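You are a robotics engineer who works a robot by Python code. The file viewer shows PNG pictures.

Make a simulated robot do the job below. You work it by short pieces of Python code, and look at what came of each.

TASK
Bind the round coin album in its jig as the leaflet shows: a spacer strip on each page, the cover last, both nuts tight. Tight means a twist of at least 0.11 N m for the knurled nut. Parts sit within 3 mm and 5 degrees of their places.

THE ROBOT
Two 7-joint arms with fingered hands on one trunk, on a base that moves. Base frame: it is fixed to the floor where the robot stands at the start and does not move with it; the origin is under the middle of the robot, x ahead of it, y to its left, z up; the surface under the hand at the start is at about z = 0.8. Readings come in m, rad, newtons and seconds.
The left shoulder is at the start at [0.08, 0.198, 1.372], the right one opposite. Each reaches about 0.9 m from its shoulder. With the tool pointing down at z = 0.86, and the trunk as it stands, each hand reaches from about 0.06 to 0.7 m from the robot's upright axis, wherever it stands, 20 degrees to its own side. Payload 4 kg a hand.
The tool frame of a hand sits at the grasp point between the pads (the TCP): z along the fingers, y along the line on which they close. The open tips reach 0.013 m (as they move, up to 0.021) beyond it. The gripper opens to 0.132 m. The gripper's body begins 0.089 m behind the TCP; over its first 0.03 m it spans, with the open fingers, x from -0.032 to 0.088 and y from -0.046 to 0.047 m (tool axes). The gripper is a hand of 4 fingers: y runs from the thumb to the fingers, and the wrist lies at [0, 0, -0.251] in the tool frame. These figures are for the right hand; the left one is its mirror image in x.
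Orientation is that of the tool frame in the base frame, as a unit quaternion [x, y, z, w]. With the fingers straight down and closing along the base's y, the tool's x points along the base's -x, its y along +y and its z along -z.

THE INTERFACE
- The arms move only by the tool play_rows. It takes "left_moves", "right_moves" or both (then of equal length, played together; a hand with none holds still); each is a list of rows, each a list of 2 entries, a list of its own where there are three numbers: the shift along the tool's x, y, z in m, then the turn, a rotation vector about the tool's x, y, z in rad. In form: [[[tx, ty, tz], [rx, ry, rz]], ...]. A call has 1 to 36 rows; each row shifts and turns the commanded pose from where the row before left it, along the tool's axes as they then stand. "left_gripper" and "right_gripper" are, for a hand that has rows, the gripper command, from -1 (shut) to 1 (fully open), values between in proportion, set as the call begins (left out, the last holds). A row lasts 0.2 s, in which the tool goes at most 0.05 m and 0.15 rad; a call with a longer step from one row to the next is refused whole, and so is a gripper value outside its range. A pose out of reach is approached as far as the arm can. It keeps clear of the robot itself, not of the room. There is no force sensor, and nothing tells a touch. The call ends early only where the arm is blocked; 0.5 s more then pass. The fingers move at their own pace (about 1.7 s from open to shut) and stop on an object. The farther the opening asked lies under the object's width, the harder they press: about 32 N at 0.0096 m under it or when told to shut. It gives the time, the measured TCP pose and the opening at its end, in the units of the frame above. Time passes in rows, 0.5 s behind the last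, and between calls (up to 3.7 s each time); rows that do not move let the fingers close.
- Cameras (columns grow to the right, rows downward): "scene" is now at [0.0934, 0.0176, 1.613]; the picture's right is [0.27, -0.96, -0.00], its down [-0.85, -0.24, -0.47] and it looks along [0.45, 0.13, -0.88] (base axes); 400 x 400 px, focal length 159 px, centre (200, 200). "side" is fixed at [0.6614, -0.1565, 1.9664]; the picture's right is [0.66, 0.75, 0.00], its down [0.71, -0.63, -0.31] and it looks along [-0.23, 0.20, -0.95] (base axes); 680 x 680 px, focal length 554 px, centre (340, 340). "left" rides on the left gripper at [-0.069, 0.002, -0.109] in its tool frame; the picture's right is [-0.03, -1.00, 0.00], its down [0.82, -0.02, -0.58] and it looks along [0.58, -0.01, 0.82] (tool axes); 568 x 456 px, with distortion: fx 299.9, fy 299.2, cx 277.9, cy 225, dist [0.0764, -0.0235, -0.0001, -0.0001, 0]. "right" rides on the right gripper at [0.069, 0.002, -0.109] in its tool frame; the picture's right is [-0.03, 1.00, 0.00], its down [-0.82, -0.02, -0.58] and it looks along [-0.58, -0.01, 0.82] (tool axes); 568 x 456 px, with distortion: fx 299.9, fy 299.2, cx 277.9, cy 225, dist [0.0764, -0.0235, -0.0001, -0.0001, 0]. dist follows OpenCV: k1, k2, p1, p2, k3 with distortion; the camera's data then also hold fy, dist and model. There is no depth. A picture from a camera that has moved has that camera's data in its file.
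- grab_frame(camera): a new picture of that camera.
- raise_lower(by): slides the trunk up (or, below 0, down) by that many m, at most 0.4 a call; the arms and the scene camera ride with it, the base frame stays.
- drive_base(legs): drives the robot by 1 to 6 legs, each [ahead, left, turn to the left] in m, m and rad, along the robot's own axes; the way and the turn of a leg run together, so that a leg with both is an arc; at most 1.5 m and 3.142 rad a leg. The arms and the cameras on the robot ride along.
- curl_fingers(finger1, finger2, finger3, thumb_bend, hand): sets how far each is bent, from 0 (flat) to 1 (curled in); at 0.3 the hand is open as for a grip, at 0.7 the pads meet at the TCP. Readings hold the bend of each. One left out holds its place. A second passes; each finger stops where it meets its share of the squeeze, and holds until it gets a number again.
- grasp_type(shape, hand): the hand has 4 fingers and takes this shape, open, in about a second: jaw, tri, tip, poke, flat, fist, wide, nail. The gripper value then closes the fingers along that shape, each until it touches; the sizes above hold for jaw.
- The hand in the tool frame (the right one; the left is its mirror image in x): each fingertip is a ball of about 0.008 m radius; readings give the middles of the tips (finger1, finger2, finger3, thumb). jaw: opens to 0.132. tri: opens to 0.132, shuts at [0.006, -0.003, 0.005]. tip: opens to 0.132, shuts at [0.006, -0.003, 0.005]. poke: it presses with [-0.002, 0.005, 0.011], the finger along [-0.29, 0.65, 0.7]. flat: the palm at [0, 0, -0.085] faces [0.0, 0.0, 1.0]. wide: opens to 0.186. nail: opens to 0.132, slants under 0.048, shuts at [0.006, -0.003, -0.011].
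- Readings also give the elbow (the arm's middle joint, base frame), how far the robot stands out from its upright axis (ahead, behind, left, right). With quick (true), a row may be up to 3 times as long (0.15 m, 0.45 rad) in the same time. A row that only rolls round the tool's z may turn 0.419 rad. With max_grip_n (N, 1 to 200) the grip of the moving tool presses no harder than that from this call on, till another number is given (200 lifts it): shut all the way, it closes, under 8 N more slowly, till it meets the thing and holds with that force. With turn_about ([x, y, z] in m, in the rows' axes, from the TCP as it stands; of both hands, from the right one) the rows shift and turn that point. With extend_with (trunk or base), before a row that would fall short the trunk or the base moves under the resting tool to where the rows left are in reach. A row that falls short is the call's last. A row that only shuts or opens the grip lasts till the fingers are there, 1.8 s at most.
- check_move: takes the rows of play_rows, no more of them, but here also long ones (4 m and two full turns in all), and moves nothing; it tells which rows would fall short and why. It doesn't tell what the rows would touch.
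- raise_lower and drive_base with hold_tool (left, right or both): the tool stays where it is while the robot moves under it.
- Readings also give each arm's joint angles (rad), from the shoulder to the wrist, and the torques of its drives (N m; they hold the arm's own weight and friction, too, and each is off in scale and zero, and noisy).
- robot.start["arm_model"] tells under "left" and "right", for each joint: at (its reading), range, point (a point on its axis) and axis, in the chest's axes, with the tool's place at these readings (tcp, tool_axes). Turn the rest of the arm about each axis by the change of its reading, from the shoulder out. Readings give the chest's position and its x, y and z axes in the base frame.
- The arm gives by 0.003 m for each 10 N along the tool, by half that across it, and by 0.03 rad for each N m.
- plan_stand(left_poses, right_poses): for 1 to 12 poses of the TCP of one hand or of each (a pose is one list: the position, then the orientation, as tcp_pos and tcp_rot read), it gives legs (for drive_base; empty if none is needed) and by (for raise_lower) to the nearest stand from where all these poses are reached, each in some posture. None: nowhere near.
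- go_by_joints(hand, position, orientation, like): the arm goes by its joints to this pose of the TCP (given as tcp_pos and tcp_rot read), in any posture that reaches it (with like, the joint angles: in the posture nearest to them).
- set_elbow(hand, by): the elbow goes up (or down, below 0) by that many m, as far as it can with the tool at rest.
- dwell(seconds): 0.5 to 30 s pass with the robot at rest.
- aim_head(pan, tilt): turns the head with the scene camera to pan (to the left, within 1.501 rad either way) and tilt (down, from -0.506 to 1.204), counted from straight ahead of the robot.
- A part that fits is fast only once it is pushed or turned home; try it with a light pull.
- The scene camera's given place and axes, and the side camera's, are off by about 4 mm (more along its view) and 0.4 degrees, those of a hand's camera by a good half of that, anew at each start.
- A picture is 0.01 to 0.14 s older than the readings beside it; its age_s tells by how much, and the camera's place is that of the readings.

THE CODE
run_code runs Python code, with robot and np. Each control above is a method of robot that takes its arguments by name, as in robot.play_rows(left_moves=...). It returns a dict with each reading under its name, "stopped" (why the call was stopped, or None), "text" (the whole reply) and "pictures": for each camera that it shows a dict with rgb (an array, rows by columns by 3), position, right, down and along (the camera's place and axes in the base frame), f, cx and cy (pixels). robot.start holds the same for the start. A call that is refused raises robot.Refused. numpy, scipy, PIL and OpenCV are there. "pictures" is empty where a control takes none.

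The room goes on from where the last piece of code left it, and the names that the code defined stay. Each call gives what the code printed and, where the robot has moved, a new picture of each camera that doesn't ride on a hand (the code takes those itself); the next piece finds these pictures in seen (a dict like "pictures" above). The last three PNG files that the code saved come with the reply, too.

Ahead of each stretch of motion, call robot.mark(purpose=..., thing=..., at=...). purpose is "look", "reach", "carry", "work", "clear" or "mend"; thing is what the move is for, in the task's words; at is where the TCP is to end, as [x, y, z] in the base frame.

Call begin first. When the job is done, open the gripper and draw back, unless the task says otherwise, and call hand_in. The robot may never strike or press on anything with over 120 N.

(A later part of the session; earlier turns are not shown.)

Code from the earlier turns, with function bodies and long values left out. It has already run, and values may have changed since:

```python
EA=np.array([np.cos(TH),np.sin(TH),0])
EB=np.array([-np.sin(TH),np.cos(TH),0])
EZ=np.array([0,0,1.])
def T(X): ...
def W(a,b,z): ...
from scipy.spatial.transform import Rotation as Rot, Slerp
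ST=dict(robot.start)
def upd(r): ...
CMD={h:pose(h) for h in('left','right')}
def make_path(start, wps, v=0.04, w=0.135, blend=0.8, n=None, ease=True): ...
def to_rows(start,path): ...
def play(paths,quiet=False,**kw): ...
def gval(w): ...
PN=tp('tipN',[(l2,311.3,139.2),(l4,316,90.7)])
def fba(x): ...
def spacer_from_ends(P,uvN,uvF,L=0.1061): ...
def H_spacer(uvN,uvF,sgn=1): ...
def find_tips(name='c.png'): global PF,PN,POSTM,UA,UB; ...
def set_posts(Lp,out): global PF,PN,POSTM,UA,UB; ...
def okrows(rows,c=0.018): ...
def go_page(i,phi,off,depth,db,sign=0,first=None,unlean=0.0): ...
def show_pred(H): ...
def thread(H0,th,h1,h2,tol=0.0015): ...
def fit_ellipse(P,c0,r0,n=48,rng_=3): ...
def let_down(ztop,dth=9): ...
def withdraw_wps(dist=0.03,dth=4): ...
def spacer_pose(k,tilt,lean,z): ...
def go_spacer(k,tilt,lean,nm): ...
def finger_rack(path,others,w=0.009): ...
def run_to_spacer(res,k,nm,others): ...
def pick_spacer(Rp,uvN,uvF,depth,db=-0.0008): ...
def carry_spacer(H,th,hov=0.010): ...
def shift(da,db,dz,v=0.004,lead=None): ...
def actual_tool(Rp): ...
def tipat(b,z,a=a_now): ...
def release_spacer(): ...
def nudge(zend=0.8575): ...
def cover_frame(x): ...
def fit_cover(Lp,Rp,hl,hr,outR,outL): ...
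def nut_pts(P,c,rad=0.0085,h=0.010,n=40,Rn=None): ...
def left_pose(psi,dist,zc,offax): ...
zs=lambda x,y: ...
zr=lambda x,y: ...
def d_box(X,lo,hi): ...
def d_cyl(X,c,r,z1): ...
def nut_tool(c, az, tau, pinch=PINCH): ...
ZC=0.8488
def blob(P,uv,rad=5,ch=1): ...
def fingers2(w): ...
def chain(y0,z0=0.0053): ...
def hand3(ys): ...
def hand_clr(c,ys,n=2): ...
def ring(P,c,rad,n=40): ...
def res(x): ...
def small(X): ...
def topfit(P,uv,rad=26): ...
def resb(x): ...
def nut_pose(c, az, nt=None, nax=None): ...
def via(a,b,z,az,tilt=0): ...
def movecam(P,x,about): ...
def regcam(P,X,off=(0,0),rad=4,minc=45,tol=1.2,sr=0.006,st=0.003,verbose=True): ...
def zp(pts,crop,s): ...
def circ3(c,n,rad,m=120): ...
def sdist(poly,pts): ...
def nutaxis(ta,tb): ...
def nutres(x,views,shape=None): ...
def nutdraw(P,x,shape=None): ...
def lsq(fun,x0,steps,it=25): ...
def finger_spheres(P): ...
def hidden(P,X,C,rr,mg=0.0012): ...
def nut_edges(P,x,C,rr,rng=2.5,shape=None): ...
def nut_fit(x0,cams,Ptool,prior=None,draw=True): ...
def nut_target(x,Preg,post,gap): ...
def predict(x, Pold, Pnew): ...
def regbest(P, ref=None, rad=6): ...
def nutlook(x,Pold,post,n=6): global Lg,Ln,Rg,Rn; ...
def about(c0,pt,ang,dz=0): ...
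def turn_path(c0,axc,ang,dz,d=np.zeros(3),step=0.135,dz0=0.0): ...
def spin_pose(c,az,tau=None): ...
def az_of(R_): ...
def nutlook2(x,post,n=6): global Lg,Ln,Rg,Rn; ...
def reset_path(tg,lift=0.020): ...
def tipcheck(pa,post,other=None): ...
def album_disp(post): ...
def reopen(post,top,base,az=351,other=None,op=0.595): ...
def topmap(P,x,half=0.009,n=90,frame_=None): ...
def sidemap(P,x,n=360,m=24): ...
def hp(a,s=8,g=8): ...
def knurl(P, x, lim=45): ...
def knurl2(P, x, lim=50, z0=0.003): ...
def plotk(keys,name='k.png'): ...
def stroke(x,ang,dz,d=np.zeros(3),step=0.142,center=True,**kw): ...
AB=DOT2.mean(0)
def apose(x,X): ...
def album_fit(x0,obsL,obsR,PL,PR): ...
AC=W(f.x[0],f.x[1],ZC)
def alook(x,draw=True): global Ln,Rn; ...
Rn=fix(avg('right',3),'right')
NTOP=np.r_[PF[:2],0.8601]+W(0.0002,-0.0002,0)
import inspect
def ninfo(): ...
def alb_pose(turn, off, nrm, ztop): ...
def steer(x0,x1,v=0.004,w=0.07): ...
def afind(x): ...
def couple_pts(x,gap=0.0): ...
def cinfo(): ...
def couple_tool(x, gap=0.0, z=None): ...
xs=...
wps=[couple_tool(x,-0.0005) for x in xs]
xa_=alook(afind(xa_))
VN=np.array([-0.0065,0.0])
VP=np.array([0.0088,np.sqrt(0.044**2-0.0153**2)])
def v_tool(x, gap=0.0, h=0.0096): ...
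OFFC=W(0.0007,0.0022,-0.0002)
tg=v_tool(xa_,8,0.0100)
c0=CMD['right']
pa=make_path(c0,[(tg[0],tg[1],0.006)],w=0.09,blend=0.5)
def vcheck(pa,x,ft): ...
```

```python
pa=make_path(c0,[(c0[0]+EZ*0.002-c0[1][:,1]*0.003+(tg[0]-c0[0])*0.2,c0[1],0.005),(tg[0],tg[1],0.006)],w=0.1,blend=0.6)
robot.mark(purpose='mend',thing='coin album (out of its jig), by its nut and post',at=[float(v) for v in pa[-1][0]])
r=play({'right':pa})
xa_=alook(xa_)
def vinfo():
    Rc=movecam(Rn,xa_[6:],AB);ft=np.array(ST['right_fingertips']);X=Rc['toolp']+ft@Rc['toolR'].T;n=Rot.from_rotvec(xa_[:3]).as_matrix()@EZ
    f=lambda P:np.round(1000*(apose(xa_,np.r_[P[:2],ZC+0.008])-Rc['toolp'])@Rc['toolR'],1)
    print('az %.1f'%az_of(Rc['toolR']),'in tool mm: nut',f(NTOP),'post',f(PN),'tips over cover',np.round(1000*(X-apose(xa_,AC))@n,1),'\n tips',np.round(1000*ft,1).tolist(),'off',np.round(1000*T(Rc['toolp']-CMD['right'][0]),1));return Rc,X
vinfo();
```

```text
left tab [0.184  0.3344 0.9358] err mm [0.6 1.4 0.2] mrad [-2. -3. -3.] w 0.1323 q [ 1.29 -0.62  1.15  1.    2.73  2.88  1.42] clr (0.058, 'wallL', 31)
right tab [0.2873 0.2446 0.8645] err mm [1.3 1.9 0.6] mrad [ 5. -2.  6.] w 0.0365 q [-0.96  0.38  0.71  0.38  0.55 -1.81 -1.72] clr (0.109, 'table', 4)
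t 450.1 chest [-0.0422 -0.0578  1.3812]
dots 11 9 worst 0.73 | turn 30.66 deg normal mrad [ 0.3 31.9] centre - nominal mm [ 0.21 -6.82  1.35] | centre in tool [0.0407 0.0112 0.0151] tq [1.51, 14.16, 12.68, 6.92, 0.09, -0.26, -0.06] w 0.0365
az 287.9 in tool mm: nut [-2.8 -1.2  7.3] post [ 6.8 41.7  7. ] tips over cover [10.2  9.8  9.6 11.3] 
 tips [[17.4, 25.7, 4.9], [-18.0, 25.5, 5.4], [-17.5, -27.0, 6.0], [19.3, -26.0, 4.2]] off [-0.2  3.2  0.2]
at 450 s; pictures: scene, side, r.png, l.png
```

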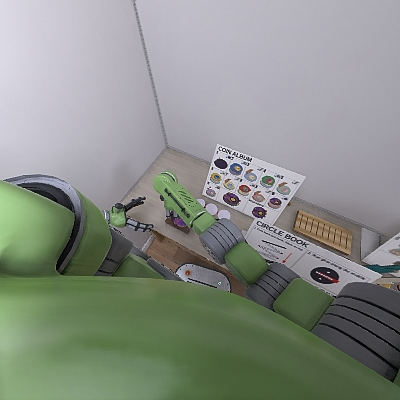

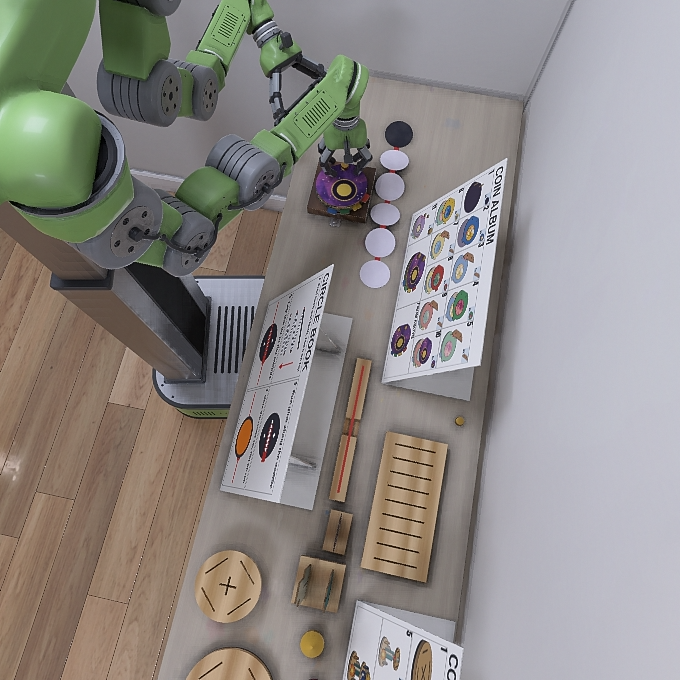

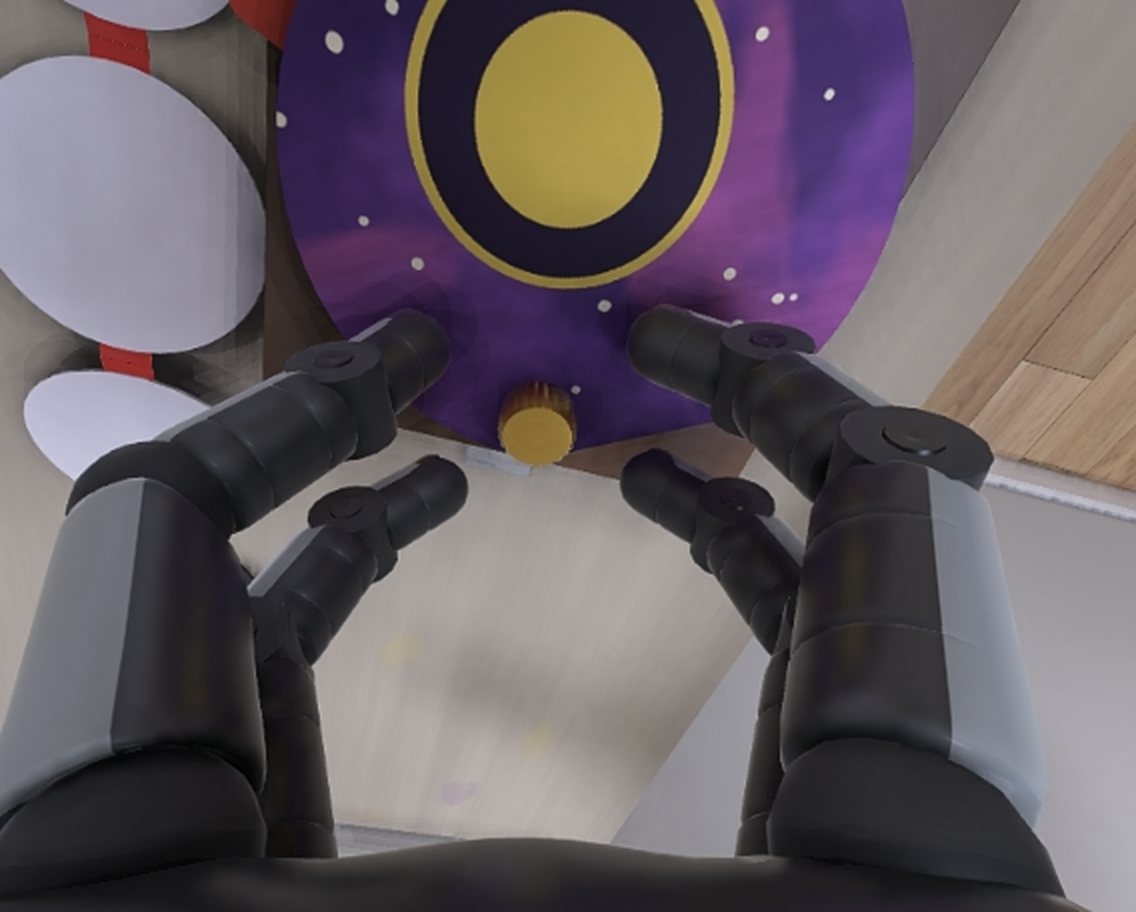

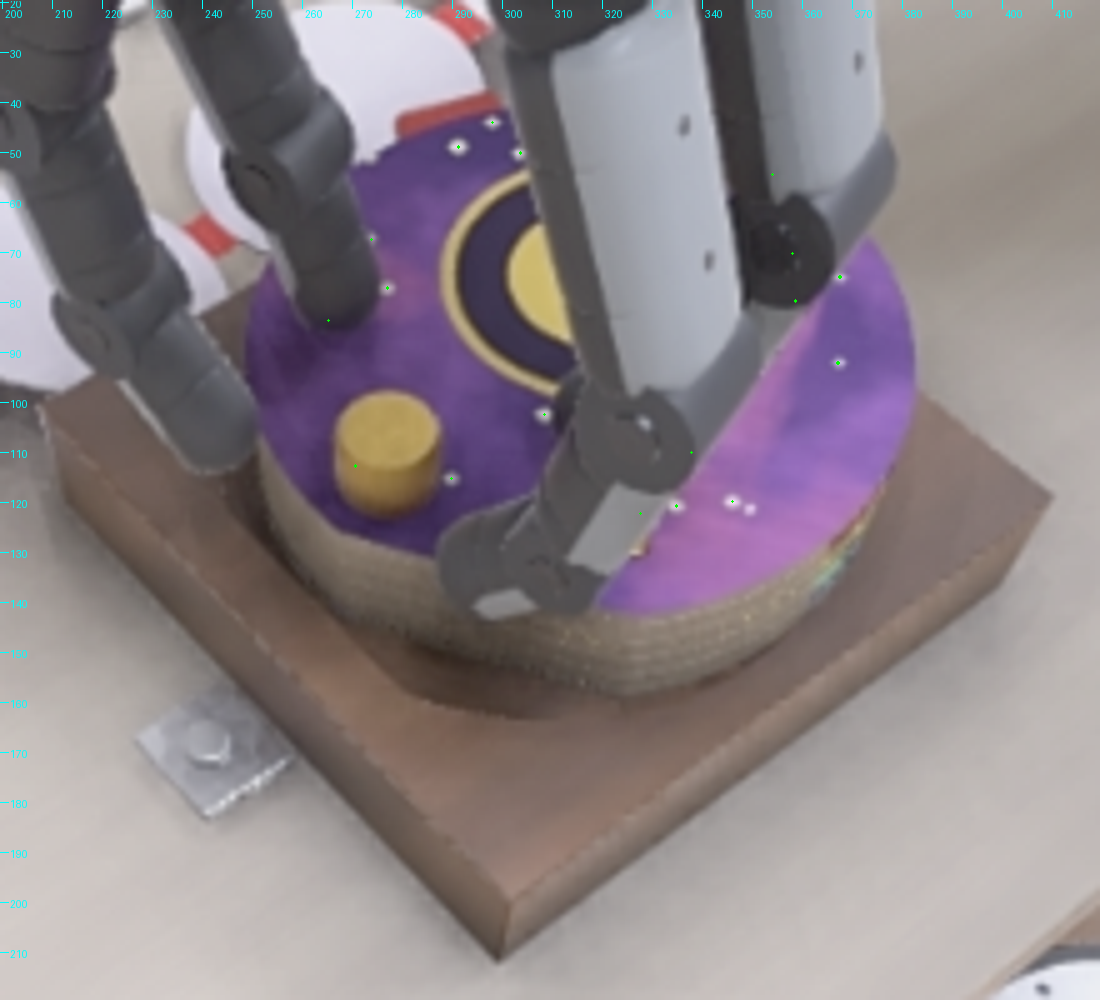

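```python
r=upd(robot.curl_fingers(finger1=0.495,finger2=0.679,finger3=0.679,hand='right'));print(ST['right_bend'])
xa_=alook(xa_);vinfo();
```

```text
[0.49, 0.67, 0.66, 0.59]
dots 1 8 worst 0.48 | turn 30.78 deg normal mrad [ 4.1 24.2] centre - nominal mm [ 7.53 -6.03  3.84] | centre in tool [0.0404 0.0116 0.0153] tq [1.09, 14.84, 12.12, 6.8, 0.0, -0.19, -0.02] w 0.0531
az 288.1 in tool mm: nut [-3.  -1.   7.2] post [ 6.5 41.9  6.8] tips over cover [10.2  9.4 10.  11.3] 
 tips [[17.9, 42.2, 4.7], [-18.5, 14.9, 5.5], [-18.4, -13.9, 5.2], [19.3, -26.0, 4.2]] off [7.4 3.8 2.8]
at 451 s; pictures: scene, side, r.png, l.png
```

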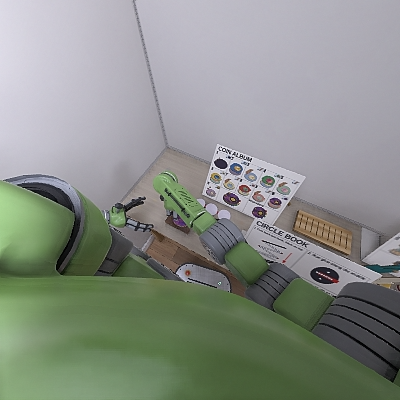

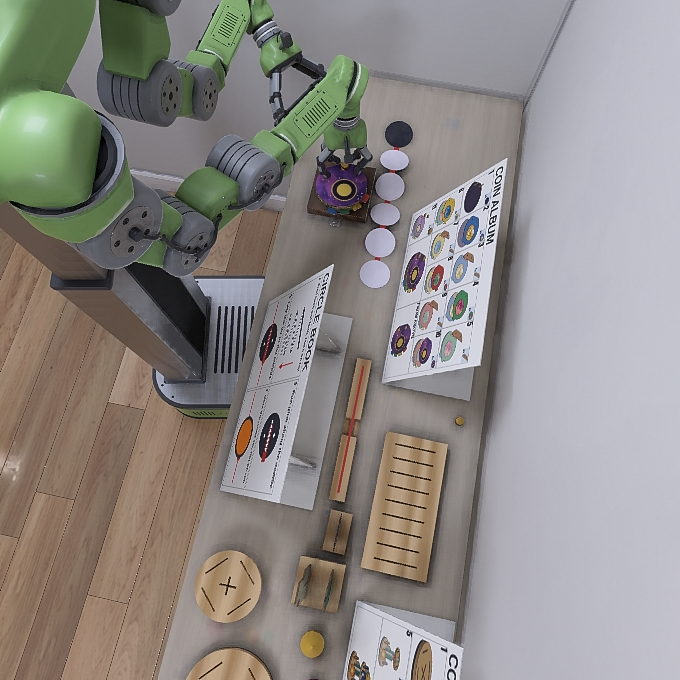

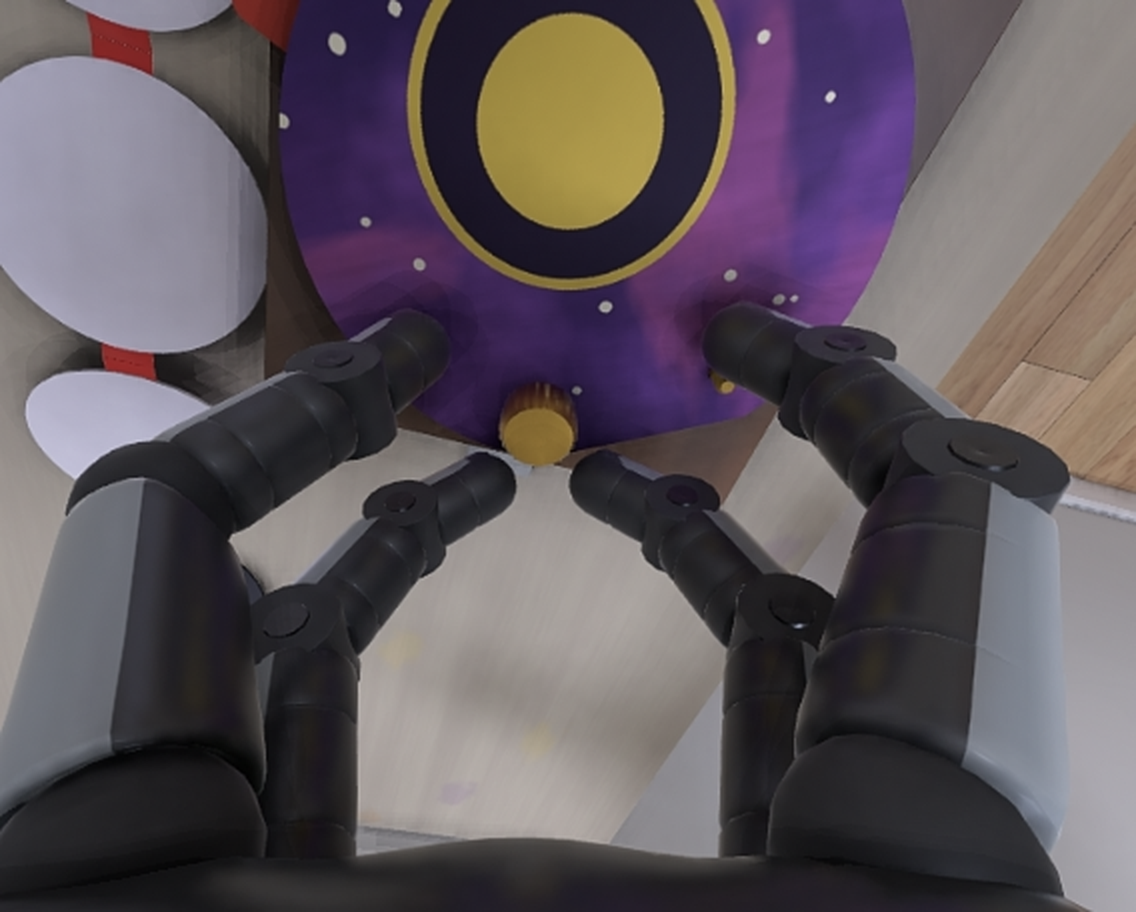

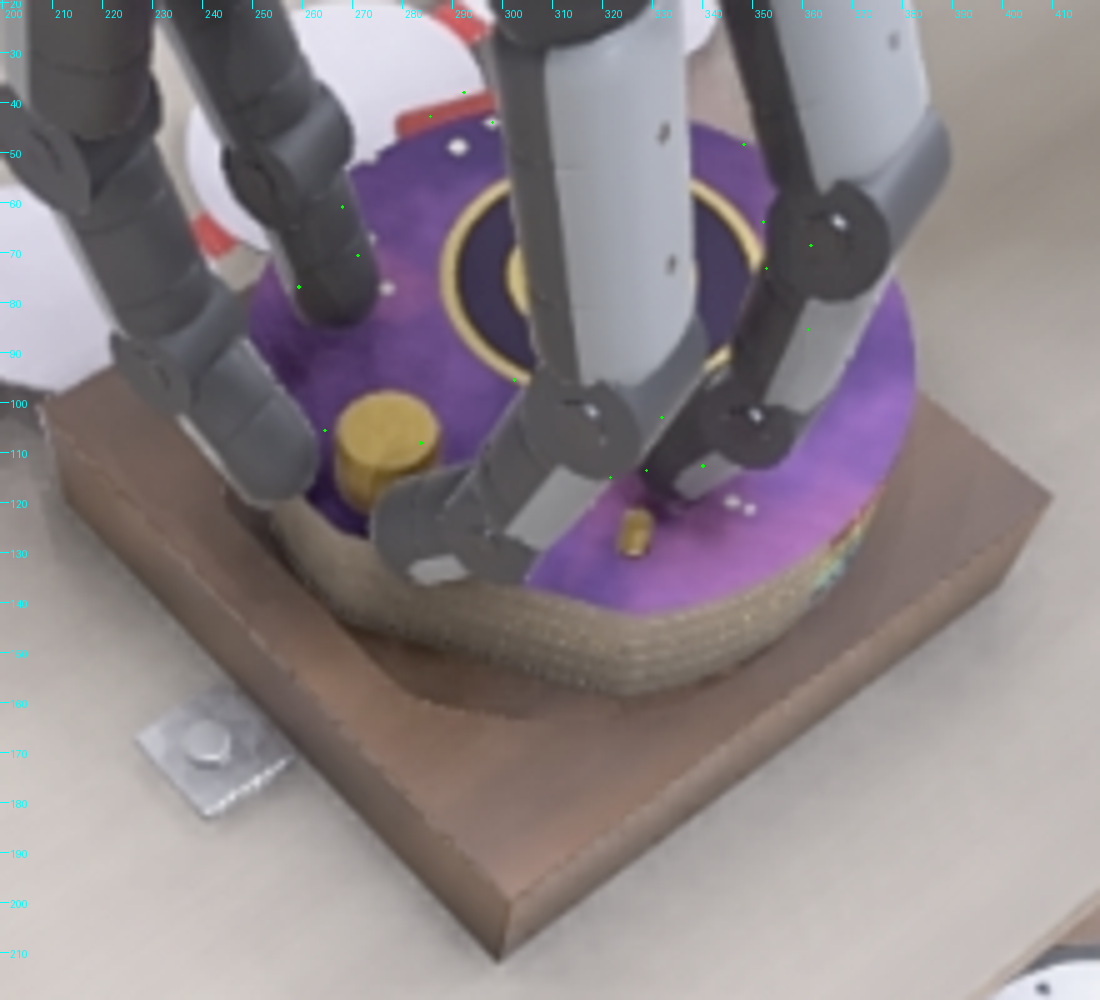

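```python
src=inspect.getsource(alook).replace('def alook(x,draw=True):','def alook(x,draw=True,rng=5):').replace('np.arange(-12,12.1,1)','np.arange(-rng,rng+.1,1)');exec(src)
r=upd(robot.curl_fingers(finger2=0.692,finger3=0.692,hand='right'));print(ST['right_bend'])
xa_=alb_pose(30.7,(0.3,-7),(-1,31),0.8601);xa_=alook(xa_,rng=5);vinfo();
```

```text
[0.49, 0.69, 0.69, 0.59]
dots 5 8 worst 0.49 | turn 30.90 deg normal mrad [-6.  30.4] centre - nominal mm [ 0.49 -7.29  0.9 ] | centre in tool [0.0404 0.0116 0.0152] tq [1.11, 15.02, 12.62, 6.76, 0.0, -0.26, -0.02] w 0.0533
az 288.2 in tool mm: nut [-3.  -0.9  7.3] post [ 6.5 42.   7.1] tips over cover [10.4 10.4 10.5 11.2] 
 tips [[17.9, 42.2, 4.7], [-18.2, 9.7, 4.9], [-17.1, -10.2, 4.9], [19.3, -26.0, 4.2]] off [ 0.3  2.6 -0.2]
at 452 s; pictures: scene, side, r.png, l.png
```

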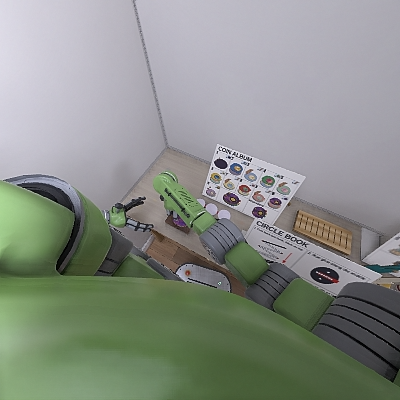

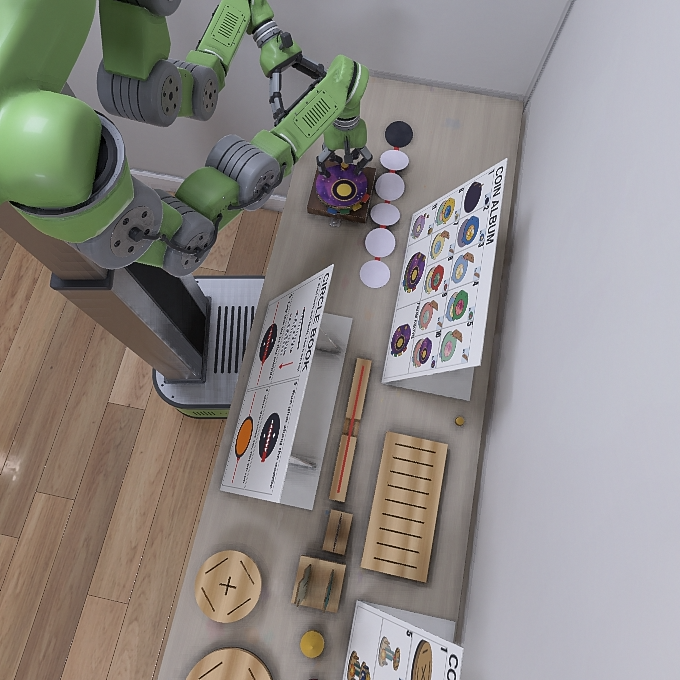

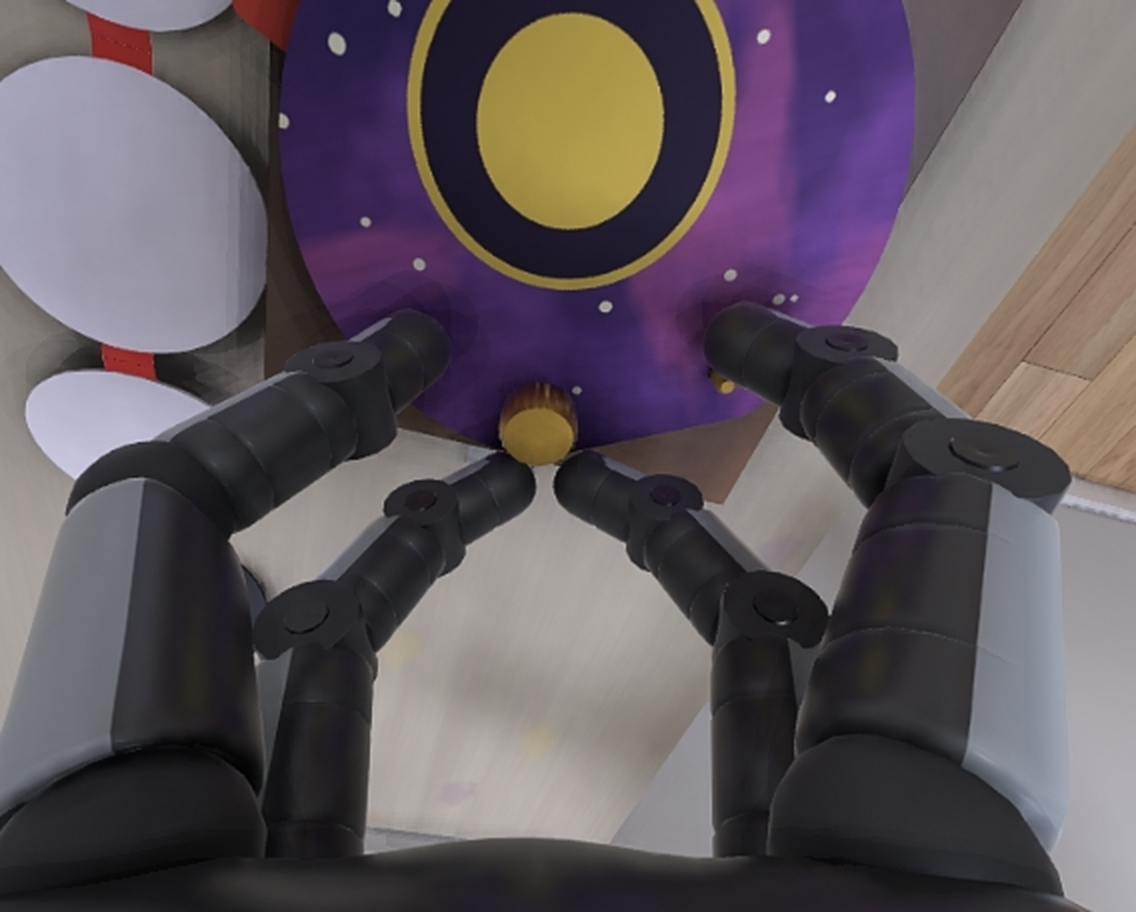

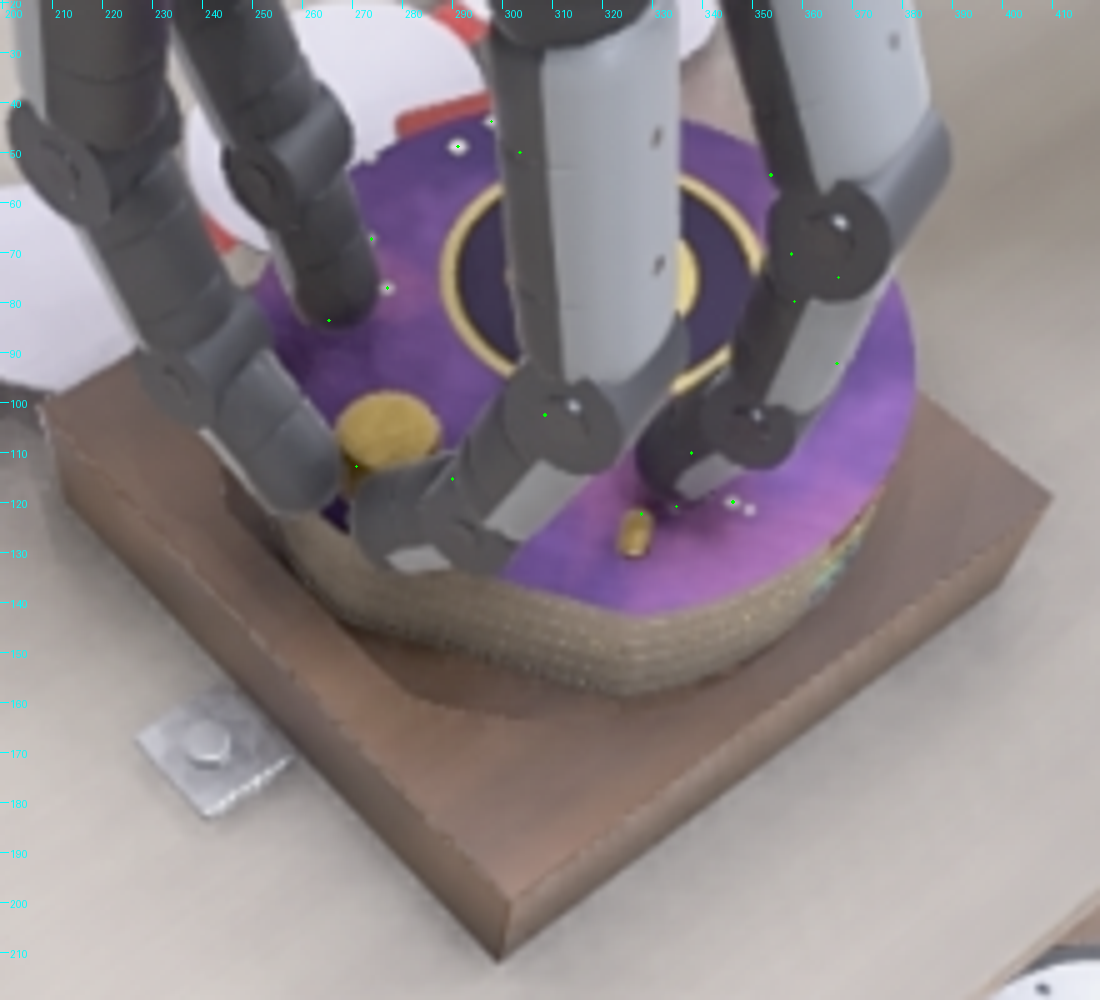

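```python
VN=np.array([-0.0055,-0.0002]);VP=np.array([0.0096,np.sqrt(0.044**2-0.0151**2)]);OFFC=W(0.0003,0.0028,-0.0002)
zt=apose(xa_,NTOP)[2];print(zt)
xs=[alb_pose(t,(0.4-0.4*s,-7.2+0.5*s),(-3,30),zt) for s,t in zip(np.linspace(0,1,4),np.linspace(30.8,15,4))]
c0=CMD['right'];wps=[v_tool(x,0,0.0096) for x in xs];print([np.round(T(w_[0]),4) for w_ in wps],T(c0[0]),[round(az_of(w_[1]),1) for w_ in wps])
pa=make_path(c0,[(w_[0],w_[1],0.004) for w_ in wps],w=0.05,blend=0.5);print(len(pa),robot.check_move(right_moves=to_rows(c0,pa))['text'][:22])
robot.mark(purpose='mend',thing='coin album back into its jig',at=[float(v) for v in pa[-1][0]])
r=play({'right':pa})
xa_=alook(afind(xa_));vinfo();
```

```text
0.8596156364154328
[array([0.2869, 0.2404, 0.8635]), array([0.2904, 0.2405, 0.8635]), array([0.2939, 0.2402, 0.8635]), array([0.2973, 0.2396, 0.8635])] [0.286  0.2427 0.8639] [np.float64(280.6), np.float64(275.3), np.float64(270.1), np.float64(264.8)]
10 every row is in reach

left tab [0.184  0.3343 0.9359] err mm [0.5 1.4 0.3] mrad [-4. -4. -2.] w 0.1323 q [ 1.29 -0.62  1.15  1.    2.73  2.88  1.42] clr (0.059, 'wallL', 31)
right tab [0.2986 0.2411 0.8644] err mm [1.2 1.5 0.9] mrad [  9. -11.   0.] w 0.0547 q [-0.94  0.38  0.75  0.34  0.53 -1.78 -1.35] clr (0.106, 'alb', 16)
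t 454.5 chest [-0.0424 -0.0581  1.3812]
coarse (np.float64(222.6720964856665), (np.float64(-15.0), np.float64(1.734723475976807e-17), np.float64(-0.0009999999999999835)))
dots 8 11 worst 0.63 | turn 15.63 deg normal mrad [ 0.7 35.9] centre - nominal mm [ 0.21 -8.    1.34] | centre in tool [0.0402 0.0062 0.0148] tq [1.07, 14.9, 11.96, 6.76, -0.06, -0.07, -0.04] w 0.0547
az 264.9 in tool mm: nut [-4.7 -0.2  7.5] post [10.7 41.   6.8] tips over cover [ 9.5 10.7  9.3 11.3] 
 tips [[17.4, 44.0, 5.1], [-18.2, 9.7, 4.9], [-17.9, -10.5, 6.5], [19.3, -26.0, 4.2]] off [-0.1  2.4  0.7]
at 454 s; pictures: scene, side, r.png, l.png
```

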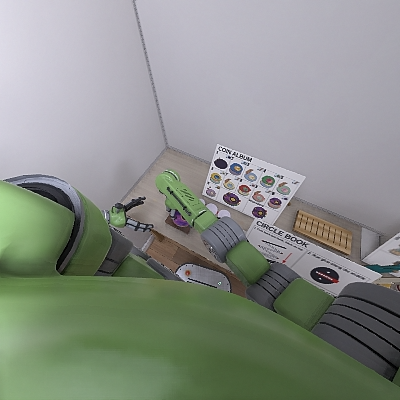

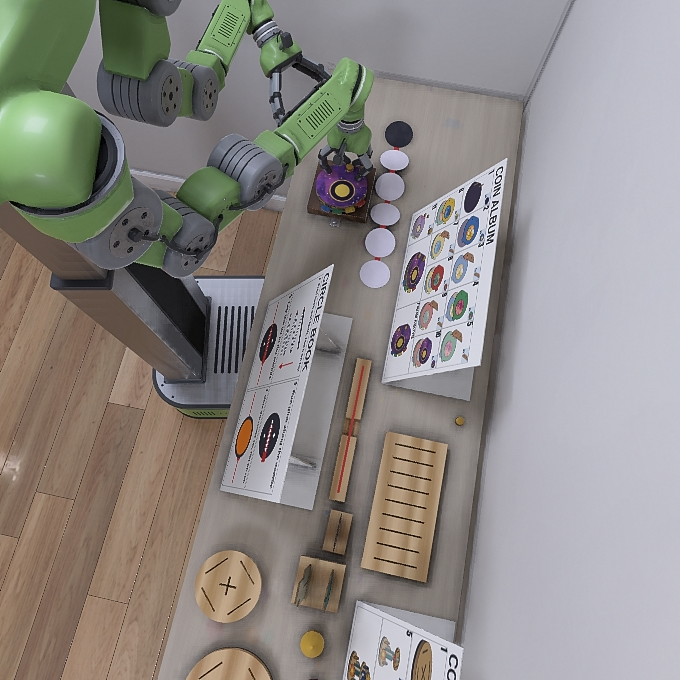

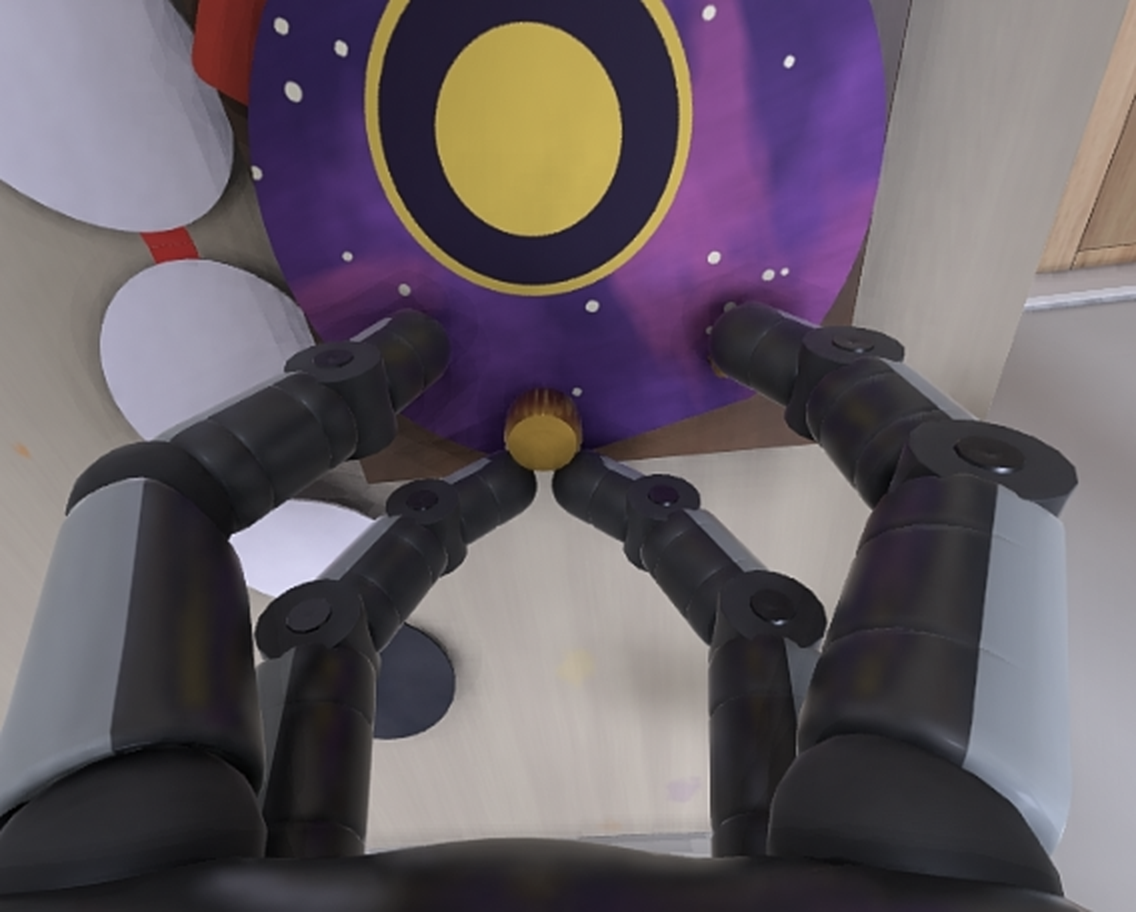

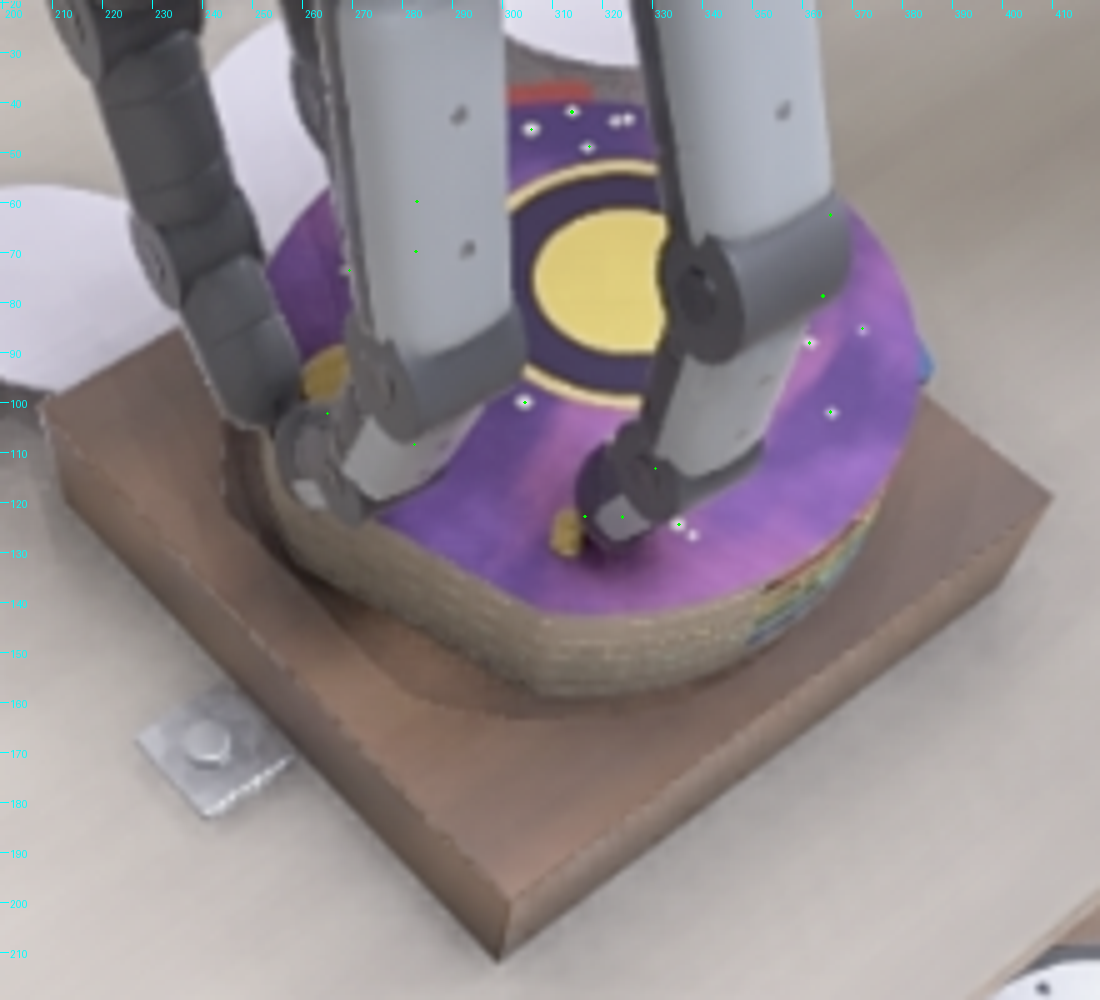

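```python
VN=np.array([-0.0047,-0.0002]);VP=np.array([0.0107,0.0410]);OFFC=W(0.0,0.0024,0.0005)
zt=apose(xa_,NTOP)[2];print(zt)
xs=[alb_pose(t,o,nr,z) for t,o,nr,z in((10,(-0.1,-6.0),(0,32),zt),(4,(-0.4,-3.4),(0,26),zt),(-0.9,(-0.7,-0.9),(0,16),zt-0.0002))]
c0=CMD['right'];wps=[v_tool(x,0,0.0096) for x in xs];print([np.round(T(w_[0]),4) for w_ in wps],T(c0[0]),T(v_tool(xa_,0,0.0096)[0]),[round(az_of(w_[1]),1) for w_ in wps])
pa=make_path(c0,[(w_[0],w_[1],0.003) for w_ in wps],w=0.045,blend=0.5);print(len(pa),robot.check_move(right_moves=to_rows(c0,pa))['text'][:22])
robot.mark(purpose='mend',thing='coin album back into its jig',at=[float(v) for v in pa[-1][0]])
r=play({'right':pa})
xa_=alook(afind(xa_));vinfo();
```

```text
0.8598502035522398
[array([0.3009, 0.2405, 0.863 ]), array([0.3045, 0.2414, 0.863 ]), array([0.3073, 0.2421, 0.8627])] [0.2973 0.2396 0.8635] [0.2974 0.2396 0.863 ] [np.float64(259.3), np.float64(253.3), np.float64(248.4)]
8 every row is in reach

left tab [0.184  0.3344 0.9359] err mm [0.6 1.4 0.3] mrad [-4. -4. -2.] w 0.1323 q [ 1.29 -0.62  1.15  1.    2.73  2.88  1.42] clr (0.058, 'wallL', 31)
right tab [0.3093 0.2421 0.8639] err mm [2.1 0.  1.2] mrad [ 4. -2. -2.] w 0.0546 q [-0.92  0.42  0.73  0.29  0.52 -1.74 -1.1 ] clr (0.101, 'alb', 8)
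t 456.6 chest [-0.0423 -0.0579  1.3812]
coarse (np.float64(249.57068449985084), (np.float64(-18.0), np.float64(-0.0009999999999999835), np.float64(0.0070000000000000236)))
dots 10 10 worst 0.65 | turn -2.31 deg normal mrad [ 2.5 19.2] centre - nominal mm [-0.77 -1.26  1.43] | centre in tool [0.0406 0.006  0.0137] tq [1.72, 13.81, 11.71, 6.27, -0.09, -0.26, -0.04] w 0.0546
az 248.6 in tool mm: nut [-4.  -1.6  6. ] post [10.3 40.   5.6] tips over cover [7.7 9.7 9.2 9.8] 
 tips [[18.1, 43.0, 5.8], [-17.8, 9.0, 4.3], [-17.0, -10.1, 4.9], [19.3, -26.0, 4.2]] off [-0.2  2.7  0.7]
at 457 s; pictures: scene, side, r.png, l.png
```

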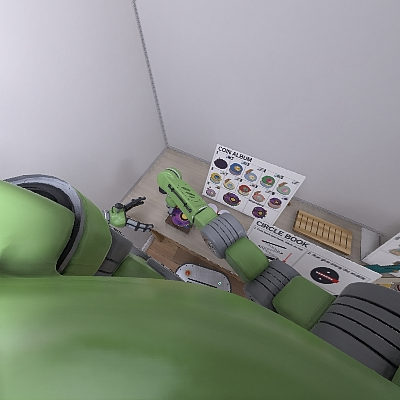

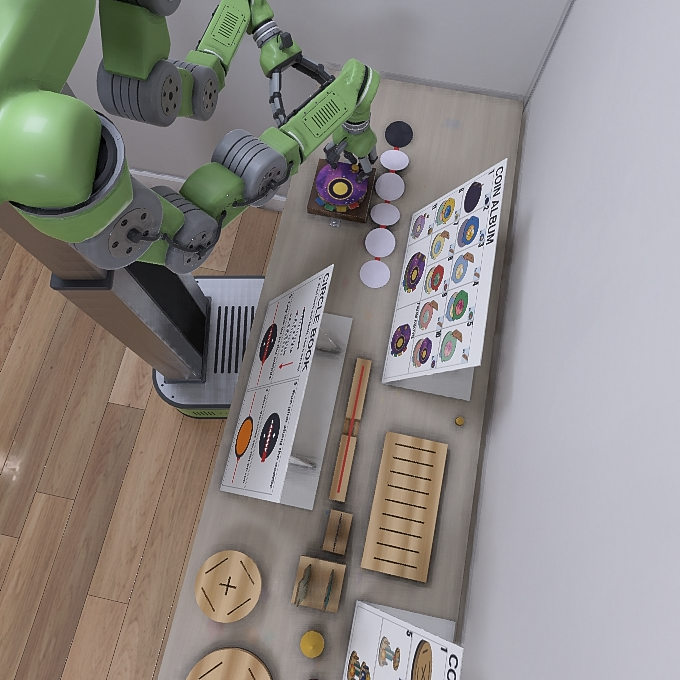

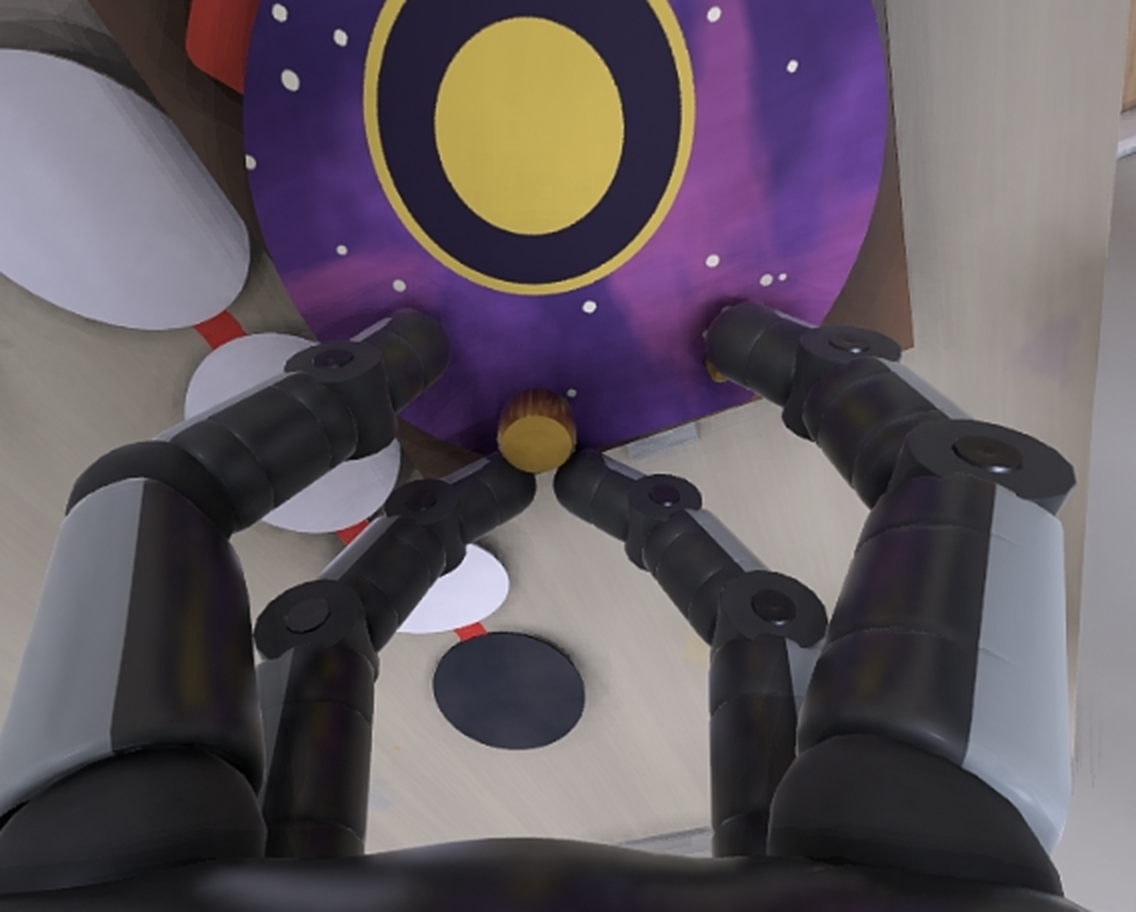

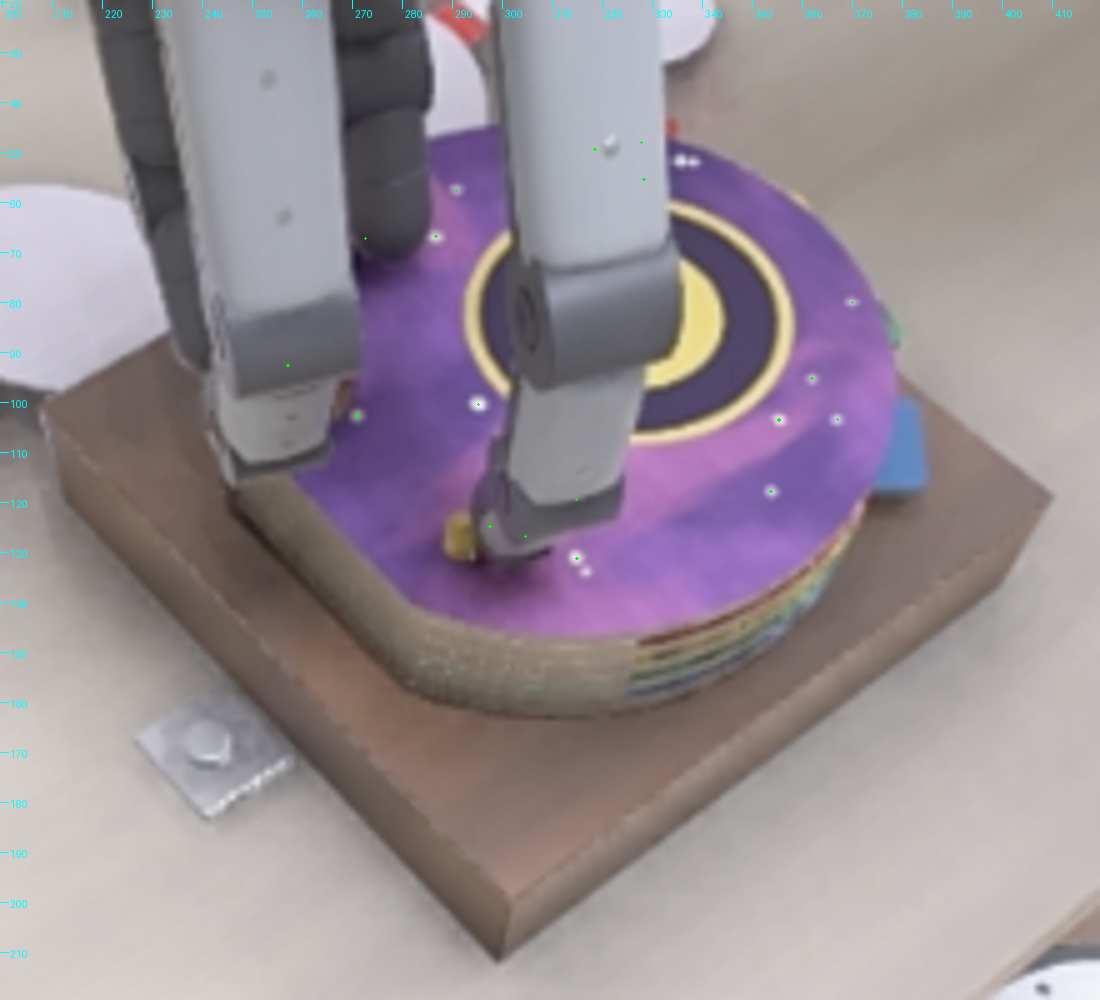

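```python
c0=CMD['right'];mid=c0[0]+c0[1]@np.r_[(VN+VP)/2,0.005];tg=about(c0,mid,-np.radians(6),0.002)
pa=make_path(c0,[(tg[0],tg[1],0.003)],w=0.06,blend=0.3)
robot.mark(purpose='mend',thing='coin album back into its jig',at=[float(v) for v in pa[-1][0]])
r=play({'right':pa})
xa_=alook(xa_);vinfo();
```

```text
left tab [0.184  0.3344 0.9358] err mm [0.6 1.4 0.2] mrad [-2. -3. -3.] w 0.1323 q [ 1.29 -0.62  1.15  1.    2.73  2.88  1.42] clr (0.058, 'wallL', 31)
right tab [0.3089 0.2471 0.8641] err mm [ 1.3  2.8 -0.6] mrad [ 4. -7.  1.] w 0.0536 q [-0.92  0.43  0.72  0.3   0.52 -1.74 -1.2 ] clr (0.101, 'alb', 16)
t 458.0 chest [-0.0421 -0.0578  1.3812]
dots 10 8 worst 0.48 | turn -2.29 deg normal mrad [ 4.3 17.2] centre - nominal mm [-0.74 -1.48  1.26] | centre in tool [0.0434 0.0092 0.0156] tq [0.84, 15.05, 12.07, 6.62, 0.04, -0.23, -0.03] w 0.0536
az 254.2 in tool mm: nut [-0.3 -2.7  8.3] post [ 9.8 40.1  7.7] tips over cover [10.7 11.5 11.6 12.1] 
 tips [[18.0, 44.2, 4.9], [-18.0, 9.5, 4.9], [-17.0, -10.1, 4.9], [19.3, -26.0, 4.2]] off [-0.3  3.9  0.8]
at 458 s; pictures: scene, side, r.png, l.png
```

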